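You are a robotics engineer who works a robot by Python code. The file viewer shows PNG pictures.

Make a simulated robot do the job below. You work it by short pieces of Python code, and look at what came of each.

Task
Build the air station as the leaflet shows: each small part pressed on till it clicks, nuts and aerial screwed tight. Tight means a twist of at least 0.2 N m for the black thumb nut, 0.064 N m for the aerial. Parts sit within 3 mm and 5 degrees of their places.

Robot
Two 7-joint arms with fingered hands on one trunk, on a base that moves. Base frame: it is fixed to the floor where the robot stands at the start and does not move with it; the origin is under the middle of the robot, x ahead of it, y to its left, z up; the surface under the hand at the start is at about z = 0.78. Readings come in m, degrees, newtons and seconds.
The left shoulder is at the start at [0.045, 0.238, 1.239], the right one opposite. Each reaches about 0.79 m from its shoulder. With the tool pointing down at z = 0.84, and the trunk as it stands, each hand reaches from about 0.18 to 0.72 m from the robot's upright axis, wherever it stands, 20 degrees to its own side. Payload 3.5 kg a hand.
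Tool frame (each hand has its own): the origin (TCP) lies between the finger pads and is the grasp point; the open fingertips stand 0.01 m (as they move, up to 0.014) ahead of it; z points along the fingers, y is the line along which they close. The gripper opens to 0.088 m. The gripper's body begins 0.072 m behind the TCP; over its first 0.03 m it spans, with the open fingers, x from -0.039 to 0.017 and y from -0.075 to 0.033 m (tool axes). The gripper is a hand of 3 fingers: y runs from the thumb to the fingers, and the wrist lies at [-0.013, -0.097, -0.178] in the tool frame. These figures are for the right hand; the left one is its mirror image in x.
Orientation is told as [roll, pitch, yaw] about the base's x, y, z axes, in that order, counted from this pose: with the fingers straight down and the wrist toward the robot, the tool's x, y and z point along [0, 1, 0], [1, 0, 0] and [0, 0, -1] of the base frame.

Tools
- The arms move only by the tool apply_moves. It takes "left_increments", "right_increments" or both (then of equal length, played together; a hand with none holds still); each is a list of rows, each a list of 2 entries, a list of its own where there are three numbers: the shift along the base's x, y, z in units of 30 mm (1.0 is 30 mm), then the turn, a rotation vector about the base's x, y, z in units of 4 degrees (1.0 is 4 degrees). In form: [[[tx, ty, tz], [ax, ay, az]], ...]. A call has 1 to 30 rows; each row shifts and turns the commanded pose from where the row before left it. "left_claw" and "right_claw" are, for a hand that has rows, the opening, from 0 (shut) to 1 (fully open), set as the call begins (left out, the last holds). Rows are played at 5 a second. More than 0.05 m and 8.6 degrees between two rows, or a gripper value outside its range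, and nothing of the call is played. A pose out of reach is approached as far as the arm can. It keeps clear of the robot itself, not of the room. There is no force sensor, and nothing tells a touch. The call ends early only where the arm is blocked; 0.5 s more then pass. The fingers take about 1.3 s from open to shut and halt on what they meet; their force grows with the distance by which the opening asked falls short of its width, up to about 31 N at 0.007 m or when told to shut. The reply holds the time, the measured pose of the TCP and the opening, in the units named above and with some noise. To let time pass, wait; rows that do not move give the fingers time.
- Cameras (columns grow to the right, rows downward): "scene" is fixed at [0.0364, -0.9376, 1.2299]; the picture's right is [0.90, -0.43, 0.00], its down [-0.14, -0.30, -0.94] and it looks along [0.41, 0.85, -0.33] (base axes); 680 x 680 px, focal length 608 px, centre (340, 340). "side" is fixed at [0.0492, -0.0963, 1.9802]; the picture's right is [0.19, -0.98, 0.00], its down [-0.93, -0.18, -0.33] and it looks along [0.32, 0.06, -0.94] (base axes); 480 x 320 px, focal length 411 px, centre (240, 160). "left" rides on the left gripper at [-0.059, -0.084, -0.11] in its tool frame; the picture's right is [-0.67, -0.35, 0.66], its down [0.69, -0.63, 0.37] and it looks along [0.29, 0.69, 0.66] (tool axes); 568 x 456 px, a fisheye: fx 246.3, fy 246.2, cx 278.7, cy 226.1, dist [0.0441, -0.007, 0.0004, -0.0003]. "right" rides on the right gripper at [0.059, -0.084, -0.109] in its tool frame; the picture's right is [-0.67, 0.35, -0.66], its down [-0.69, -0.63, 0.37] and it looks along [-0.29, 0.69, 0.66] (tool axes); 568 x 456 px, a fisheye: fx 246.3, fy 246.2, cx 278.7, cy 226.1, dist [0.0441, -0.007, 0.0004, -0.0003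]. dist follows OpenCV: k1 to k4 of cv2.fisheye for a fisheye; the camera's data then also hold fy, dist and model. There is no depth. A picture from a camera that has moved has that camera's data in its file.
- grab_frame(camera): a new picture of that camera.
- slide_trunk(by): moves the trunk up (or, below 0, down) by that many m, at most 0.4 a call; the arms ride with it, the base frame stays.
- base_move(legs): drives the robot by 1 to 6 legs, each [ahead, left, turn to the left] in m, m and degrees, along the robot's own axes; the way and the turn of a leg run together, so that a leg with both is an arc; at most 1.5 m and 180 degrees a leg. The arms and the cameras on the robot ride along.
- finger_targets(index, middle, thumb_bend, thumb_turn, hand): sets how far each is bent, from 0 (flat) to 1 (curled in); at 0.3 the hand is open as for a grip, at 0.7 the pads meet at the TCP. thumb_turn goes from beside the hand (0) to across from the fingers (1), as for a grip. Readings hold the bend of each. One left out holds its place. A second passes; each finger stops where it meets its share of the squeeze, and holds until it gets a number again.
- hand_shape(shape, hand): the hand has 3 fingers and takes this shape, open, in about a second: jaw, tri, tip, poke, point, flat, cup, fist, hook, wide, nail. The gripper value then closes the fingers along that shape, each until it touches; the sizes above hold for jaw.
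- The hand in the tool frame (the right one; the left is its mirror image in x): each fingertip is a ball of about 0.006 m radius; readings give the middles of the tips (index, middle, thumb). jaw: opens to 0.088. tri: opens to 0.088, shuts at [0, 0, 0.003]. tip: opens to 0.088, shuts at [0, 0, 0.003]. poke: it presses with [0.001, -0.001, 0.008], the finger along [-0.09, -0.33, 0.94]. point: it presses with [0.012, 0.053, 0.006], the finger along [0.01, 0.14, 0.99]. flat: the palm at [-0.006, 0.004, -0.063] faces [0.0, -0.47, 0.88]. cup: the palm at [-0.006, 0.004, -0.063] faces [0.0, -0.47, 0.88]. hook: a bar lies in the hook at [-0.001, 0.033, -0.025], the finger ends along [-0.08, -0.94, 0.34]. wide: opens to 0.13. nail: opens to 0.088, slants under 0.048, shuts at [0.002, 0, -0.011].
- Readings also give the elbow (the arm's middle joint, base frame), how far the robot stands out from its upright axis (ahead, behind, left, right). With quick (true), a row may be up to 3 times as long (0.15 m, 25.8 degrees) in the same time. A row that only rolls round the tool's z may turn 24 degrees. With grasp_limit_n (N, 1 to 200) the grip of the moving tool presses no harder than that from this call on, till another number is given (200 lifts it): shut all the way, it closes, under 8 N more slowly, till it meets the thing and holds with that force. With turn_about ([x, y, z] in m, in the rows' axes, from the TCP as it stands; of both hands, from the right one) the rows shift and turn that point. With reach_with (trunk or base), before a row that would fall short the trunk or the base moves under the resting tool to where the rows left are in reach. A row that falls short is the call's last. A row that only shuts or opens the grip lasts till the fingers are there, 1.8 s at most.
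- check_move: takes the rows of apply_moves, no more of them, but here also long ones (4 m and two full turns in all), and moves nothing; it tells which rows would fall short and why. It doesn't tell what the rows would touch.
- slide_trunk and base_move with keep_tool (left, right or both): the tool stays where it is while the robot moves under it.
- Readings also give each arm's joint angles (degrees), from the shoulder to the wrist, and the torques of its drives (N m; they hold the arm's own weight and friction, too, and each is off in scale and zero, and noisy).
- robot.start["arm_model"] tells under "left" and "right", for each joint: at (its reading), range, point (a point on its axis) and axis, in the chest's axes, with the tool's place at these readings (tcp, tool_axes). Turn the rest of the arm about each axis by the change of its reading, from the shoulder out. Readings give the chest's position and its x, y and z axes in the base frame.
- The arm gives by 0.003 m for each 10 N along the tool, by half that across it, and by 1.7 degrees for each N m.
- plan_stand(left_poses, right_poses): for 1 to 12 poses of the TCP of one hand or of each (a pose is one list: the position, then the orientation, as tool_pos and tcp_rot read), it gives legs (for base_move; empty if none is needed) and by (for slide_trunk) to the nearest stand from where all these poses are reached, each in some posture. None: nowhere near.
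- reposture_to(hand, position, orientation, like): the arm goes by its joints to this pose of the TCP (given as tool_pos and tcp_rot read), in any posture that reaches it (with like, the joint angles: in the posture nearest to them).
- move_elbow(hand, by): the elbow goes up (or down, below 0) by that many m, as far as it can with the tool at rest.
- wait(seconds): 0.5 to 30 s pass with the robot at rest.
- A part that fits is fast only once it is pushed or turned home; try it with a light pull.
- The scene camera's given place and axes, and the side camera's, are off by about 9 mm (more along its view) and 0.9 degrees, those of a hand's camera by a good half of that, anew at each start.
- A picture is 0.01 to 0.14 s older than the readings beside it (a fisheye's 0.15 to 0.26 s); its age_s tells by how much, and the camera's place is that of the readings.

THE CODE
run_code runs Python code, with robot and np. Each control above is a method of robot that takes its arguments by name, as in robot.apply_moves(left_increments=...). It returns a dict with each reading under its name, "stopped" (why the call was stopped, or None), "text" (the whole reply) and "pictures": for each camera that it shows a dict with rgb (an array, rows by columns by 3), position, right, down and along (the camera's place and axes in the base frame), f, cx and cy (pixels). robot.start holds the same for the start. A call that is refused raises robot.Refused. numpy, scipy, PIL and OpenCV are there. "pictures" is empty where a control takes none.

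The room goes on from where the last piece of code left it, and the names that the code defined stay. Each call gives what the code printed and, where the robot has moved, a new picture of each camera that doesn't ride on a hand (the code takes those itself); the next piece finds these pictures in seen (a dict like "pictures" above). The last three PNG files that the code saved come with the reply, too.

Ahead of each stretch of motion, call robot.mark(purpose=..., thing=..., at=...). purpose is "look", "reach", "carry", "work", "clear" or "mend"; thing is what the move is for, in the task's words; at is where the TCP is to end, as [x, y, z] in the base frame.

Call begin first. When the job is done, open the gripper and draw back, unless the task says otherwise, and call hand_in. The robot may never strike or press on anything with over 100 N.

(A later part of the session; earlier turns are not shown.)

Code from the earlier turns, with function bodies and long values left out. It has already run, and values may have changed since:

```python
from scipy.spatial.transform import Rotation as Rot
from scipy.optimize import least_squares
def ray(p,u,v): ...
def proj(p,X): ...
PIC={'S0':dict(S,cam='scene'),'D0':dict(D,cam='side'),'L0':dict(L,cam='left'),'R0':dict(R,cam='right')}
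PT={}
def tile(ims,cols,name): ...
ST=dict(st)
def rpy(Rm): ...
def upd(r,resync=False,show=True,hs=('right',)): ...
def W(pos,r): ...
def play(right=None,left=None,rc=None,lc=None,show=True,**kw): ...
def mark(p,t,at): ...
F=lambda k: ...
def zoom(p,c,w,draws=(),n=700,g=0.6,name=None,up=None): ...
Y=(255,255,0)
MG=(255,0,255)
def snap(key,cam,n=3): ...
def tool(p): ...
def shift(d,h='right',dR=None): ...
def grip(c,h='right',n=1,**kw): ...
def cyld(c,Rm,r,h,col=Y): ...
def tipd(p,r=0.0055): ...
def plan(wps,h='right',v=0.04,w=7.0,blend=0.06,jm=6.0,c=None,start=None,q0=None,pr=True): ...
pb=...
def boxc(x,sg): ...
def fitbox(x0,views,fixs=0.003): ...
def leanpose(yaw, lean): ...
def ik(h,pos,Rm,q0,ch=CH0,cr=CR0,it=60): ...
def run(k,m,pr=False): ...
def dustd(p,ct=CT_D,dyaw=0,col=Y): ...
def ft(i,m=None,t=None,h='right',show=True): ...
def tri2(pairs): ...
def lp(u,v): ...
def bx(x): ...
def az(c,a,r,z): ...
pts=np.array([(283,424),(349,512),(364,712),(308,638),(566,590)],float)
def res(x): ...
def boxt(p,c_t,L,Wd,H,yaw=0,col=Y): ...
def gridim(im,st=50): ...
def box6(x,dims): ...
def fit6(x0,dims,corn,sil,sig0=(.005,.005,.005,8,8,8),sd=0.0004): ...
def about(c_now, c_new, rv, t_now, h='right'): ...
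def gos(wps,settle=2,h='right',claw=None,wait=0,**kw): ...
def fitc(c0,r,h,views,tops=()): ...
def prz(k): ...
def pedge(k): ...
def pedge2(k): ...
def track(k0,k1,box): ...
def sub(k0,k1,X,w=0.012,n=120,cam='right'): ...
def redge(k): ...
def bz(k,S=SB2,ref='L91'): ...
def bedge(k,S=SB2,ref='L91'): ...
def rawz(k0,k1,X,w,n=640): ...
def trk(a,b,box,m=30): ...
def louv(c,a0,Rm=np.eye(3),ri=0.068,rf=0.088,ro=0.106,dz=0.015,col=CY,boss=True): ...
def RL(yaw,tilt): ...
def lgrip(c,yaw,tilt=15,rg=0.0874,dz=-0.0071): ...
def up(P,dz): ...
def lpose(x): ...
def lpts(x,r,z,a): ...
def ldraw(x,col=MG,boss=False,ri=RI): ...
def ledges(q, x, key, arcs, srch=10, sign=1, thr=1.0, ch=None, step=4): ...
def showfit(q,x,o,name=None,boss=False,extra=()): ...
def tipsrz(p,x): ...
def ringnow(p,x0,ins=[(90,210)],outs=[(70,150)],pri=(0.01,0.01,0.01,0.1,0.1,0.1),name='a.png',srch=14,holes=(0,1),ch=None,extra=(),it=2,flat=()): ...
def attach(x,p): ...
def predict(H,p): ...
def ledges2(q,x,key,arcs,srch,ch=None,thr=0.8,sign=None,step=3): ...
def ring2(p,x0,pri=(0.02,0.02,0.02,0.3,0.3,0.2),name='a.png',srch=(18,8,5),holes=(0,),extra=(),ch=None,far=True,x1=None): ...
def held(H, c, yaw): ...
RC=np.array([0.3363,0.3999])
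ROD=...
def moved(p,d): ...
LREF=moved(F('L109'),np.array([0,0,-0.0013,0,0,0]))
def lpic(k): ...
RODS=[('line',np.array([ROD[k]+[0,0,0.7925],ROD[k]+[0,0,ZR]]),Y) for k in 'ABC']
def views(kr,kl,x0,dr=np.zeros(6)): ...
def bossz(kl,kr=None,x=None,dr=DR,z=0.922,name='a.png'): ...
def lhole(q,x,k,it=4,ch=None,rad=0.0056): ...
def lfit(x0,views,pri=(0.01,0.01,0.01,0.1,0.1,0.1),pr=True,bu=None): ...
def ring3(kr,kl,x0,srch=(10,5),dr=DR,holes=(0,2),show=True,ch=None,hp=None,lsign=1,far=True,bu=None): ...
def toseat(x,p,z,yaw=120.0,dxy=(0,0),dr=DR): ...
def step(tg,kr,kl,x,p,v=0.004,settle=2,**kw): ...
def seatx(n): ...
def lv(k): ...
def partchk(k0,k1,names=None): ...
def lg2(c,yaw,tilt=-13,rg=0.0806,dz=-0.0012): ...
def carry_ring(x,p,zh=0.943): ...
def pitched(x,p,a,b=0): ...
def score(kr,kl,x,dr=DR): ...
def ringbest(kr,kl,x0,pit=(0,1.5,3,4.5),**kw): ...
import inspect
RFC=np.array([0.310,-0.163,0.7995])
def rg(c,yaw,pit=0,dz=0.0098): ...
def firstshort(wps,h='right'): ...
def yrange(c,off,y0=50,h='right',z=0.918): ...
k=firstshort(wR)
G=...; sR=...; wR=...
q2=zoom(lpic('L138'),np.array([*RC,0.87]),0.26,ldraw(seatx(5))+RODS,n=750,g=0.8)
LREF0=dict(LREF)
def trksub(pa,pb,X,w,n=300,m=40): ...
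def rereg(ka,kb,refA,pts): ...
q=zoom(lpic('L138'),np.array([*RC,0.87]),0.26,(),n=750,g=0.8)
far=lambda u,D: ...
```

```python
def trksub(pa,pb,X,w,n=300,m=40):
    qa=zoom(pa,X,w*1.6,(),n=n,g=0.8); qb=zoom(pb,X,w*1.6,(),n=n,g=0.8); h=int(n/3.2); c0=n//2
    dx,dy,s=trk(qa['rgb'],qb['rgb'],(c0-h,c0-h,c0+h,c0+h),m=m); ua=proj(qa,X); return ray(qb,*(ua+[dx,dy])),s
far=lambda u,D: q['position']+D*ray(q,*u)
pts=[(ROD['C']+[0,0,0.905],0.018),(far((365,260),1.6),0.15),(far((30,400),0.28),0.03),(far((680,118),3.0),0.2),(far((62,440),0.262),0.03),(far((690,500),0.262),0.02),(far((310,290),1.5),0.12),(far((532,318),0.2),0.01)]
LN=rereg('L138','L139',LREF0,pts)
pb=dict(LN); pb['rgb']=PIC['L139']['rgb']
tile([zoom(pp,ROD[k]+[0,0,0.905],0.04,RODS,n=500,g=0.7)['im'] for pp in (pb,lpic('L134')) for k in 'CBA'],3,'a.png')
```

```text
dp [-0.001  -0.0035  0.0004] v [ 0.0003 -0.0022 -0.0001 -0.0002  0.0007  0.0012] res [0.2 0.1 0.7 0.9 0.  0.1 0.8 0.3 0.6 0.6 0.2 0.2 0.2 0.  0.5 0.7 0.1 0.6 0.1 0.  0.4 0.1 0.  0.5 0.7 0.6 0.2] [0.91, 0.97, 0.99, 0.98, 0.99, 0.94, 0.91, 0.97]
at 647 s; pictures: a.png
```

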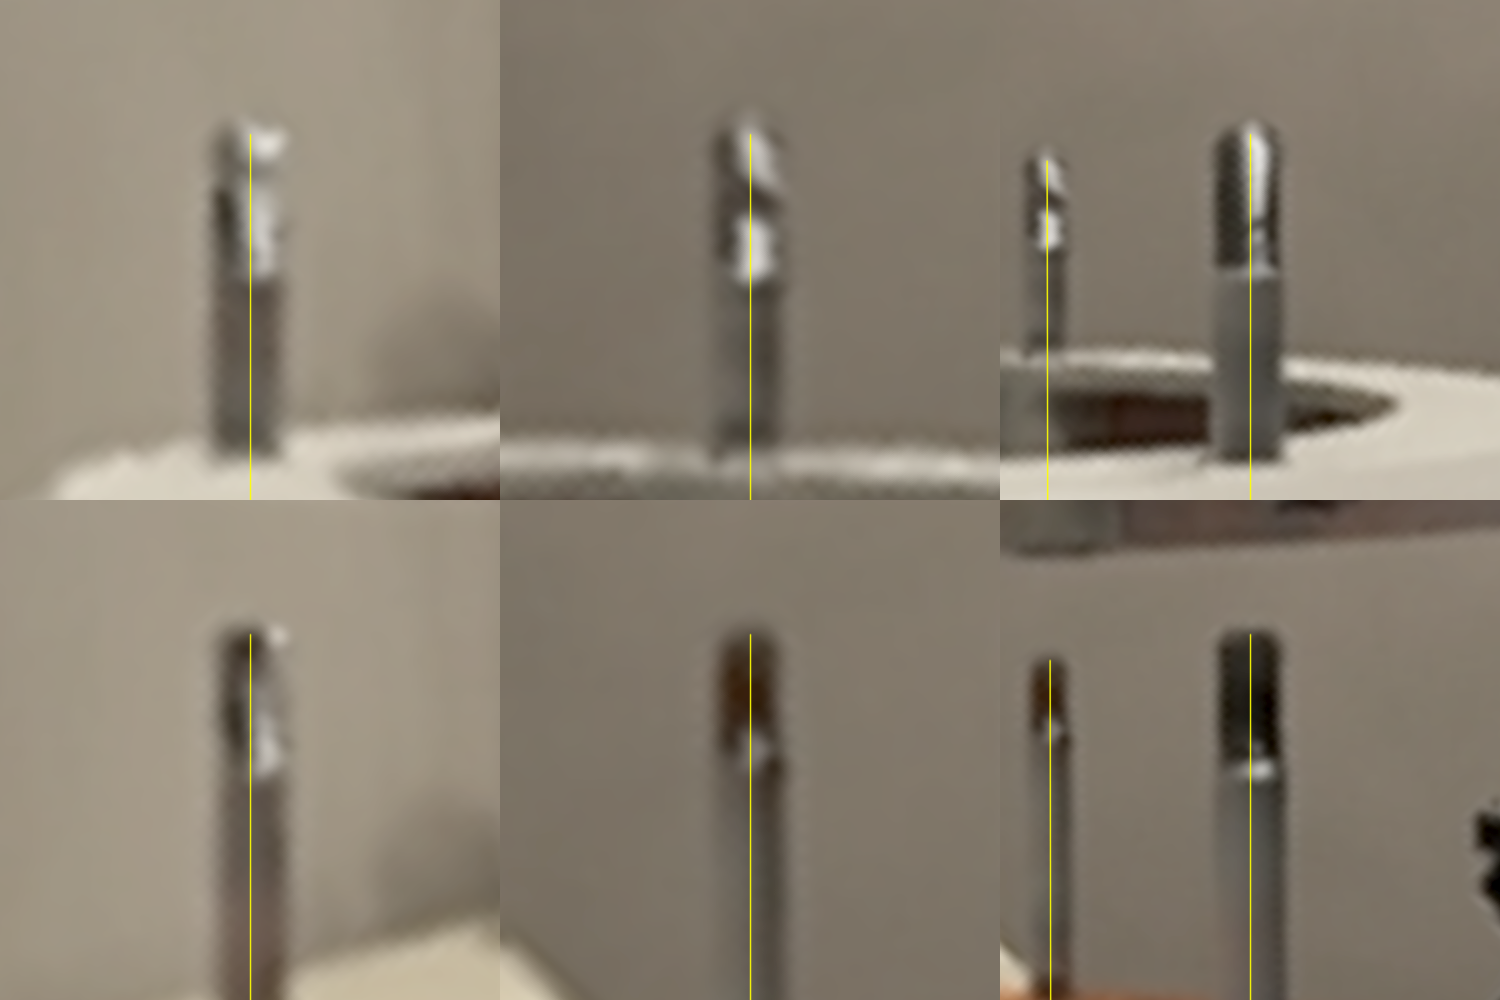

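```python
LREF=LN
G=rg(RFC,-65); wR=[W((0.335,-0.11,0.865),(0,0,-58)),up(G,0.032)]; sR=plan(wR,v=0.033,w=6,blend=0.02); k=firstshort(wR); print(k)
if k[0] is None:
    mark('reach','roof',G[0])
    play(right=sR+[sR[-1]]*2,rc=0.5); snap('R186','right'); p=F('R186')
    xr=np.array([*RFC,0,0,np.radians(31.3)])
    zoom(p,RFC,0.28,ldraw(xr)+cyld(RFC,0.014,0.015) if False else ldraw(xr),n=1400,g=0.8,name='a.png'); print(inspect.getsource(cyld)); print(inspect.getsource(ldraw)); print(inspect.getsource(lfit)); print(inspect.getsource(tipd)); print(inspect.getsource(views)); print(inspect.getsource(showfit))
```

```text
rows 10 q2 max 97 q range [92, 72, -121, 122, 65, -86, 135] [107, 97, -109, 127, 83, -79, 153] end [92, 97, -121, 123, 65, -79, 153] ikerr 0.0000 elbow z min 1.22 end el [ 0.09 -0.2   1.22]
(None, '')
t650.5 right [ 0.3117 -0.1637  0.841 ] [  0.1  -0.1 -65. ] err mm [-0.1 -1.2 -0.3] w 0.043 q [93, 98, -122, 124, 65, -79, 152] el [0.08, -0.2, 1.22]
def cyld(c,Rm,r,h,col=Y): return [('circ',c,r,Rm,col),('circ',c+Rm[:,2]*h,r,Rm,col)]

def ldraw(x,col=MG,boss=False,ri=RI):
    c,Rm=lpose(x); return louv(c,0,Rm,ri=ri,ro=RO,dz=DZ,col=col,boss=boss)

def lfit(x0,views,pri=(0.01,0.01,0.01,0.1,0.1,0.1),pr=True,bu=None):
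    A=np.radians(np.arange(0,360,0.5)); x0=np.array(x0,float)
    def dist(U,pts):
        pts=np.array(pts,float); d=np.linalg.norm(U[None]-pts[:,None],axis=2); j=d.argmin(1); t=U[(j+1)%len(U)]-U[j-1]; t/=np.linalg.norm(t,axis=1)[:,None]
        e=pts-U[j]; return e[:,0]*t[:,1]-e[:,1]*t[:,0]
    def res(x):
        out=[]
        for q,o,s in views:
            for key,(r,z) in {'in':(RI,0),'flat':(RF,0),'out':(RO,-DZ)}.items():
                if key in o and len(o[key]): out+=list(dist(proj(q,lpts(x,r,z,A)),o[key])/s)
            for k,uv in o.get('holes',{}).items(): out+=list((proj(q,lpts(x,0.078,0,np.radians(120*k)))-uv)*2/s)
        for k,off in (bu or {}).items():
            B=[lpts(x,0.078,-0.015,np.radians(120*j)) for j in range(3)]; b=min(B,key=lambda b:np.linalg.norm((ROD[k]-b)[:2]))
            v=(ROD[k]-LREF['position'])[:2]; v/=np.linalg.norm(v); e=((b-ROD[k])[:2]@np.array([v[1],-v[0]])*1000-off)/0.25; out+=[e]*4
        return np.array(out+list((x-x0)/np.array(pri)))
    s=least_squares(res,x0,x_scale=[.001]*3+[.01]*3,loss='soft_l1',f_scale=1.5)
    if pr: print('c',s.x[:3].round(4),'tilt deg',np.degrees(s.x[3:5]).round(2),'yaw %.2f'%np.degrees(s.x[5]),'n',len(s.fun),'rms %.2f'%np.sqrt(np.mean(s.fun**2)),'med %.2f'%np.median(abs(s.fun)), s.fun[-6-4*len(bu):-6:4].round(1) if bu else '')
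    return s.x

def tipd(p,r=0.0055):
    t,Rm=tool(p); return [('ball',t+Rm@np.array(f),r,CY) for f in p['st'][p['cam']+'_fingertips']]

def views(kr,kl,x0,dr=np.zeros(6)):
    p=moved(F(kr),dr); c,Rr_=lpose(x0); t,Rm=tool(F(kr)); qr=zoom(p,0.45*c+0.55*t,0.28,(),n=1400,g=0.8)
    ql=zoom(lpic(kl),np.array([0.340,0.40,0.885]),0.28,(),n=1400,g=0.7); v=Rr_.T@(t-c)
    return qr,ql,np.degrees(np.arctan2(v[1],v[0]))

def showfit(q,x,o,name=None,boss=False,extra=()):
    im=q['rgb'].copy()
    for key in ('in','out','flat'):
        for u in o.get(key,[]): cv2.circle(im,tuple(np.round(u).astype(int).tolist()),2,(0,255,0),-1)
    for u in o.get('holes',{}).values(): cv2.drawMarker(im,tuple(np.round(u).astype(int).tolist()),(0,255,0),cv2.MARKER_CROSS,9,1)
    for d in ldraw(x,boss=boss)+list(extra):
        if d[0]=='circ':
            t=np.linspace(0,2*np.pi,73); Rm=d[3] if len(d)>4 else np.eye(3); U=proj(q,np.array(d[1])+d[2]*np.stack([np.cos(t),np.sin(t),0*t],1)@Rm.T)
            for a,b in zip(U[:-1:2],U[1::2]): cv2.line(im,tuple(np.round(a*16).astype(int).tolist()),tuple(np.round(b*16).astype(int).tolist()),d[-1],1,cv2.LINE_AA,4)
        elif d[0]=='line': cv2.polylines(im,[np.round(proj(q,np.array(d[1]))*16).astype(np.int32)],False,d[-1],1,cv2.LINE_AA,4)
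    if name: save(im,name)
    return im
at 650 s; pictures: scene, side, a.png
```

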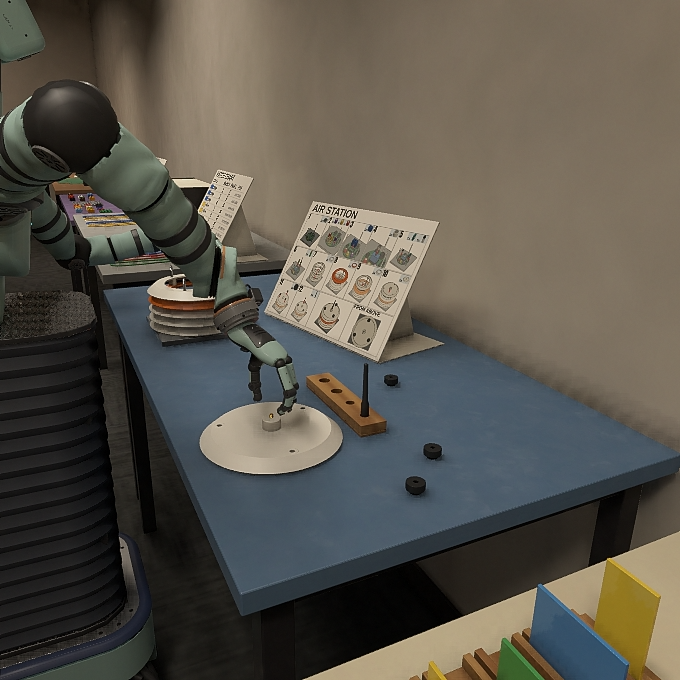

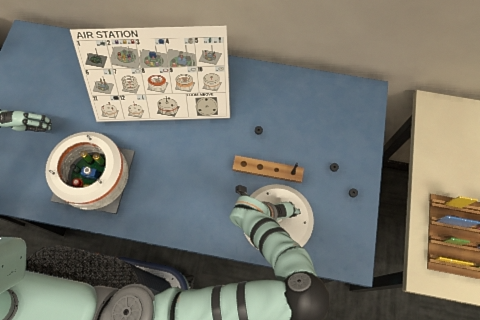

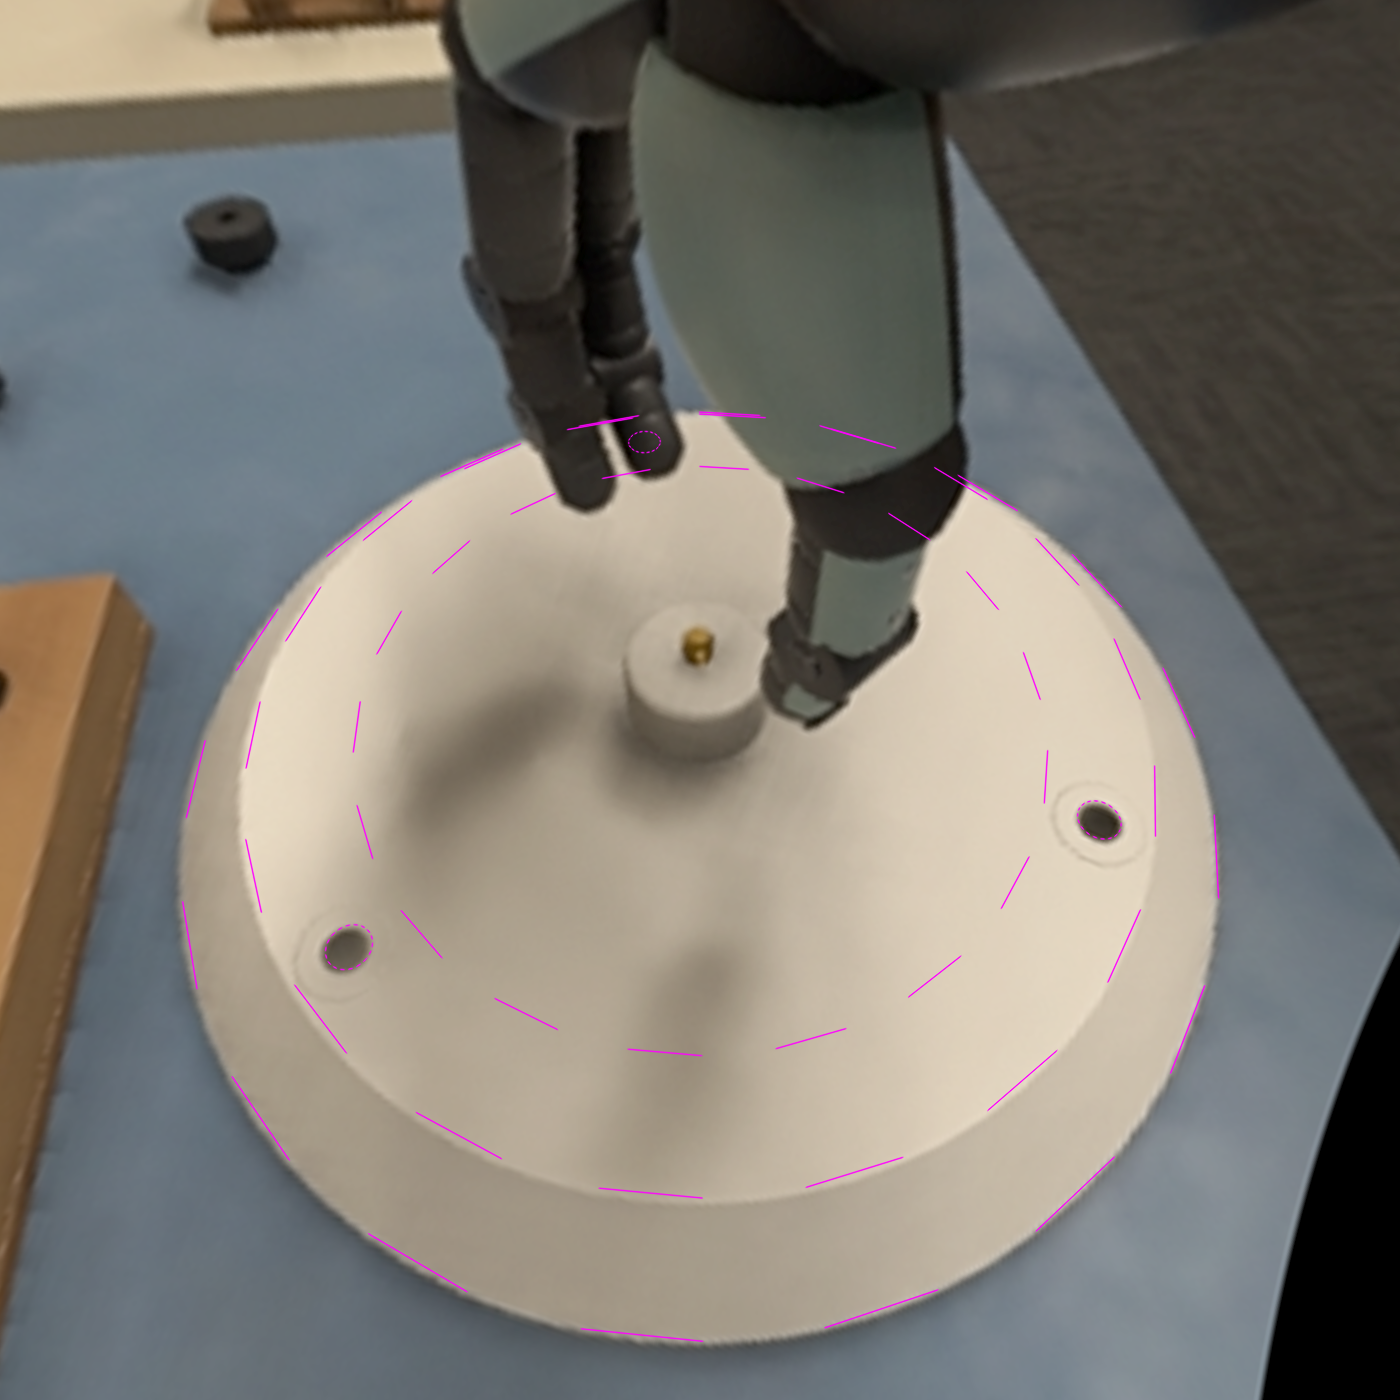

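```python
def roofobs(q,x,sr,holes=(0,1),ac=None):
    c,Rr_=lpose(x); v=Rr_.T@(q['position']-c); a=np.degrees(np.arctan2(v[1],v[0]))
    return {'out':ledges2(q,x,'out',[(a-100,a+100)],sr,step=4),'flat':ledges2(q,x,'flat',[(a-75,a+75),(a-170,a-150)],sr,step=4,thr=0.35),'holes':{k:lhole(q,x,k) for k in holes}}
def roof2(p,x0,srch=(14,8,5),name='a.png',holes=(0,1),extra=()):
    q=zoom(p,lpose(x0)[0],0.30,(),n=1400,g=0.8); x=np.array(x0)
    for i,sr in enumerate(srch):
        o=roofobs(q,x,sr,holes); x=lfit(x0,[(q,o,1.5)],pri=(0.02,0.02,0.02,0.3,0.3,0.2),pr=i==len(srch)-1)
    if name: showfit(q,x,o,name,extra=extra)
    return x
x=roof2(p,xr); c,Rr_=lpose(x)
d=cyld(c,Rr_,0.0135,0.015)+cyld(c+Rr_[:,2]*0.015,Rr_,0.003,0.007,MG)
tile([zoom(p,c+[0,0,0.01],0.05,d,n=750,g=0.9)['im'],zoom(p,c+[0,0,0.01],0.05,(),n=750,g=0.9)['im']],2,'b.png')
```

```text
c [ 0.3104 -0.1624  0.7998] tilt deg [-0.6  -0.01] yaw 31.26 n 103 rms 0.77 med 0.52
at 650 s; pictures: a.png, b.png
```

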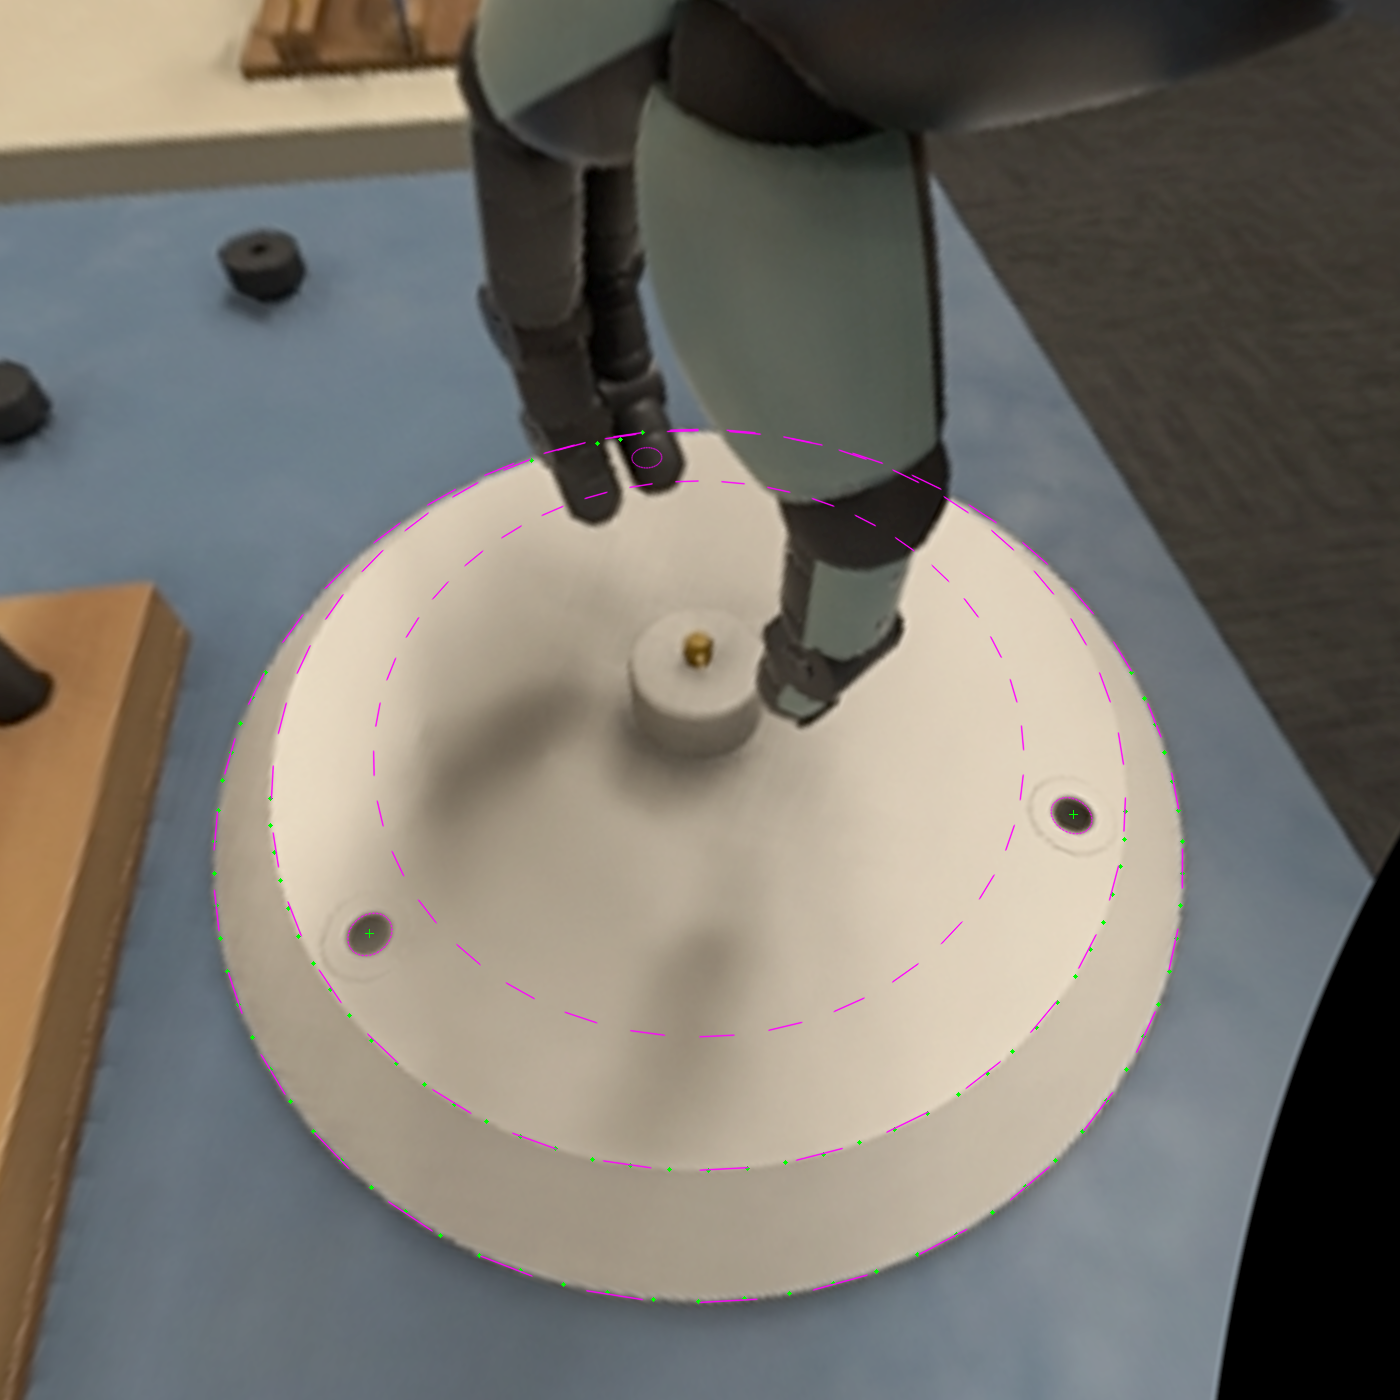

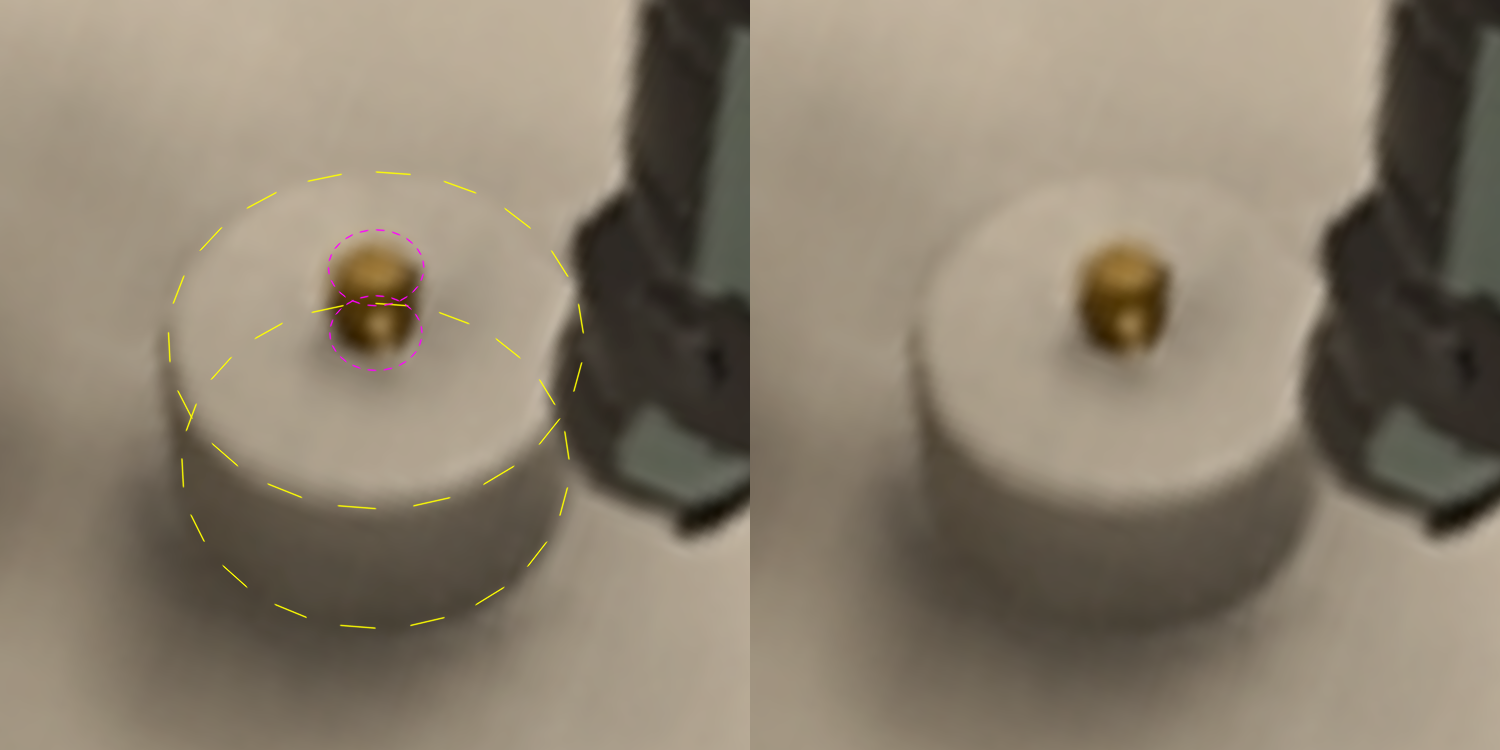

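```python
G=rg(x[:3],-65,dz=0.0108); t=tool(p)[0]; d=G[0]-t; print(d)
gos([shift([d[0],d[1],-0.008]),shift(d)],settle=1,v=0.009,ease=False,blend=0.002)
snap('R187','right'); p=F('R187'); x=roof2(p,x,name=None); c,Rr_=lpose(x); t,Rm=tool(p); print('boss in tool',Rm.T@(c-t))
zoom(p,c+[0,0,0.01],0.09,tipd(p)+cyld(c,Rr_,0.014,0.016),n=900,g=0.9,name='b.png');
```

```text
[ 0.0008  0.0019 -0.0314]
t651.8 right [ 0.3108 -0.1603  0.8094] [  0.1  -0.1 -65. ] err mm [-1.8  0.3 -0.5] w 0.043 q [88, 93, -122, 121, 60, -76, 157] el [0.1, -0.2, 1.2]
c [ 0.3095 -0.1627  0.8001] tilt deg [-1.04  0.  ] yaw 31.25 n 104 rms 0.81 med 0.43 
boss in tool [-0.0025  0.0011  0.0099]
at 652 s; pictures: scene, side, b.png
```

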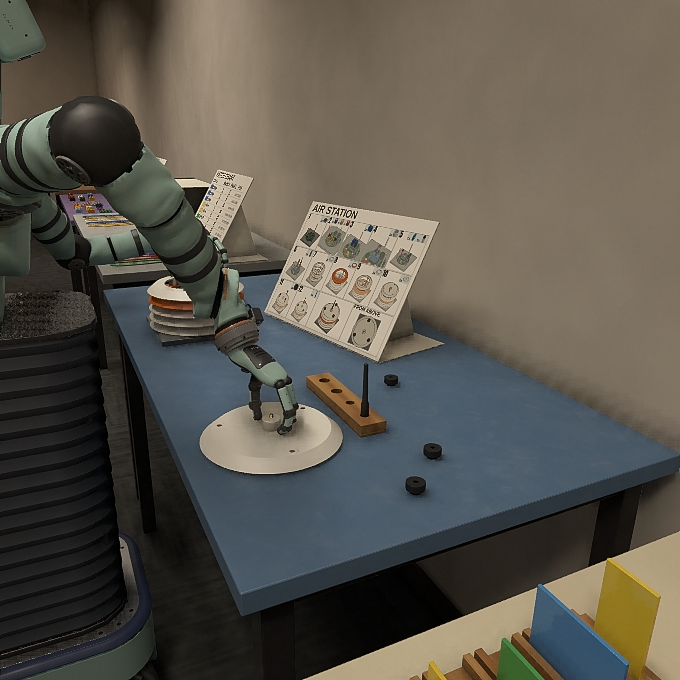

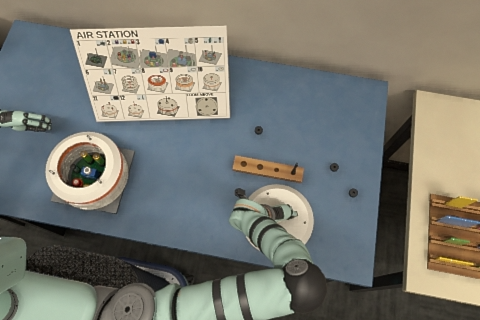

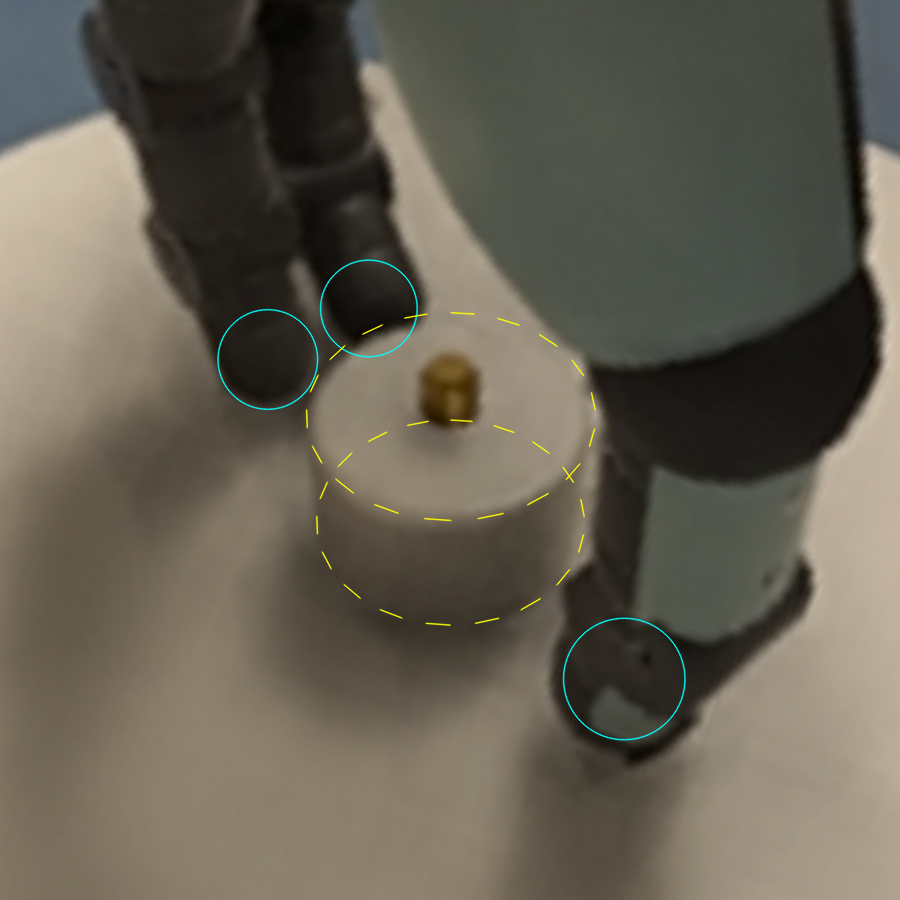

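```python
x_tab=x.copy(); p_tab=p
grip(0.0,grasp_limit_n=6)
mark('carry','roof',(RC[0],RC[1],0.955))
gos([shift([0,0,0.016])],settle=2,v=0.006,ease=False)
snap('R188','right'); p=F('R188'); x0=x.copy(); x0[2]+=0.016; x=roof2(p,x0,srch=(25,14,8,5)); c,Rr_=lpose(x); t,Rm=tool(p); print('boss in tool',Rm.T@(c-t),ST['right_fingertips'])
```

```text
t653.2 right [ 0.3109 -0.1604  0.8095] [  0.1  -0.1 -65. ] err mm [-1.7  0.2 -0.4] w 0.022 q [88, 93, -122, 121, 60, -76, 157] el [0.1, -0.2, 1.2]
t654.3 right [ 0.3126 -0.1599  0.8246] [  0.1  -0.1 -65. ] err mm [ 0.   0.7 -1.3] w 0.0222 q [90, 95, -121, 122, 63, -78, 155] el [0.09, -0.2, 1.21]
c [ 0.3089 -0.1603  0.8147] tilt deg [0.26 0.15] yaw 32.32 n 102 rms 0.74 med 0.47 
boss in tool [-0.0029 -0.0016  0.0101] [[0.0043, 0.014, 0.0027], [-0.0102, 0.0146, 0.0031], [-0.0014, -0.0205, 0.0026]]
at 654 s; pictures: scene, side, a.png
```

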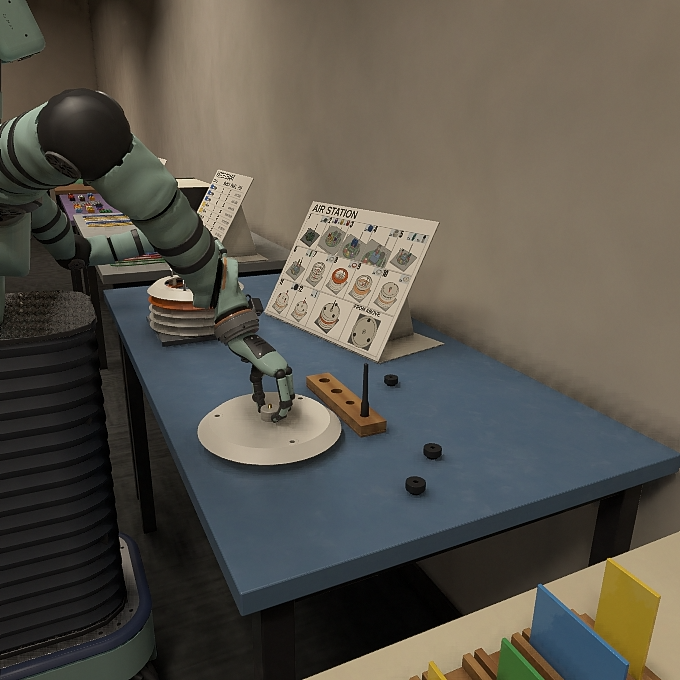

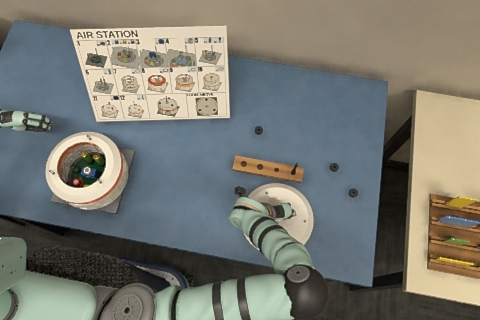

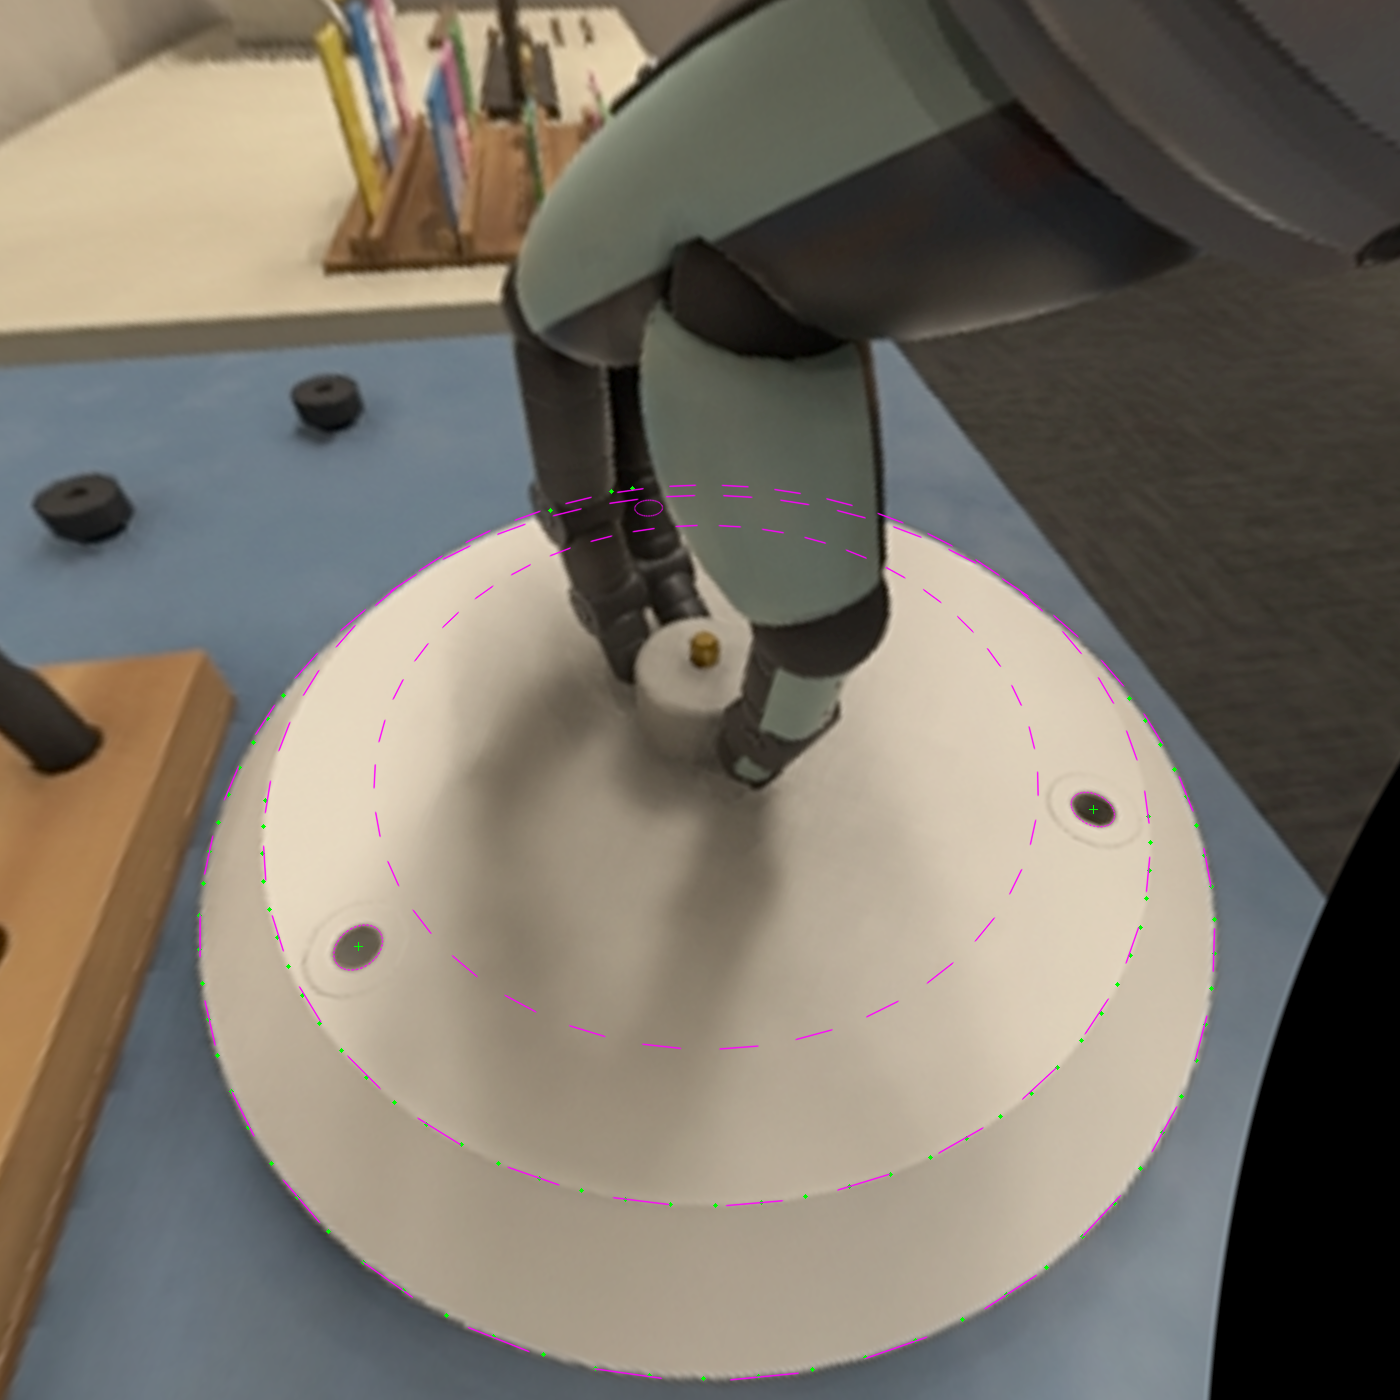

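```python
H=attach(x,p); y_=np.degrees(x[5])
wR=[held(H,(0.31,-0.14,0.86),y_+2),held(H,(0.34,0.03,0.925),y_+35),held(H,(0.345,0.2,0.958),y_+65),held(H,(RC[0],RC[1]-0.02,0.96),120),held(H,(RC[0],RC[1]-0.001,0.947),120)]
sR=plan(wR,v=0.033,w=5,blend=0.035); k=firstshort(wR); print(k,rpy(wR[-1][1]))
if k[0] is None:
    mark('carry','roof',wR[-1][0])
    play(right=sR+[sR[-1]]*2); snap('R189','right'); snap('L140','left'); p=F('R189')
    x=roof2(p,predict(H,p),name='a.png',extra=[('pt',PT[k],Y) for k in ('pl2','pl3')]+RODS)
    zoom(lpic('L140'),np.array([0.34,0.40,0.90]),0.28,ldraw(x,boss=True)+RODS,n=1400,g=0.7,name='b.png')
```

```text
rows 23 q2 max 99 q range [90, 28, -121, 114, 63, -90, 121] [118, 99, -96, 141, 83, -76, 155] end [117, 28, -96, 114, 82, -76, 122] ikerr 0.0001 elbow z min 1.21 end el [0.29 0.09 1.25]
(None, '') [ 0.1507 -0.3425 22.7507]
t660.1 right [0.3353 0.4025 0.9549] [ 0.2 -0.7 22.3] err mm [-1.3  0.3 -2.2] w 0.0198 q [112, 28, -92, 115, 81, -82, 123] el [0.29, 0.08, 1.23]
c [0.3344 0.3996 0.9442] tilt deg [3.72 1.11] yaw 121.09 n 101 rms 0.81 med 0.50
at 660 s; pictures: scene, side, a.png, b.png
```

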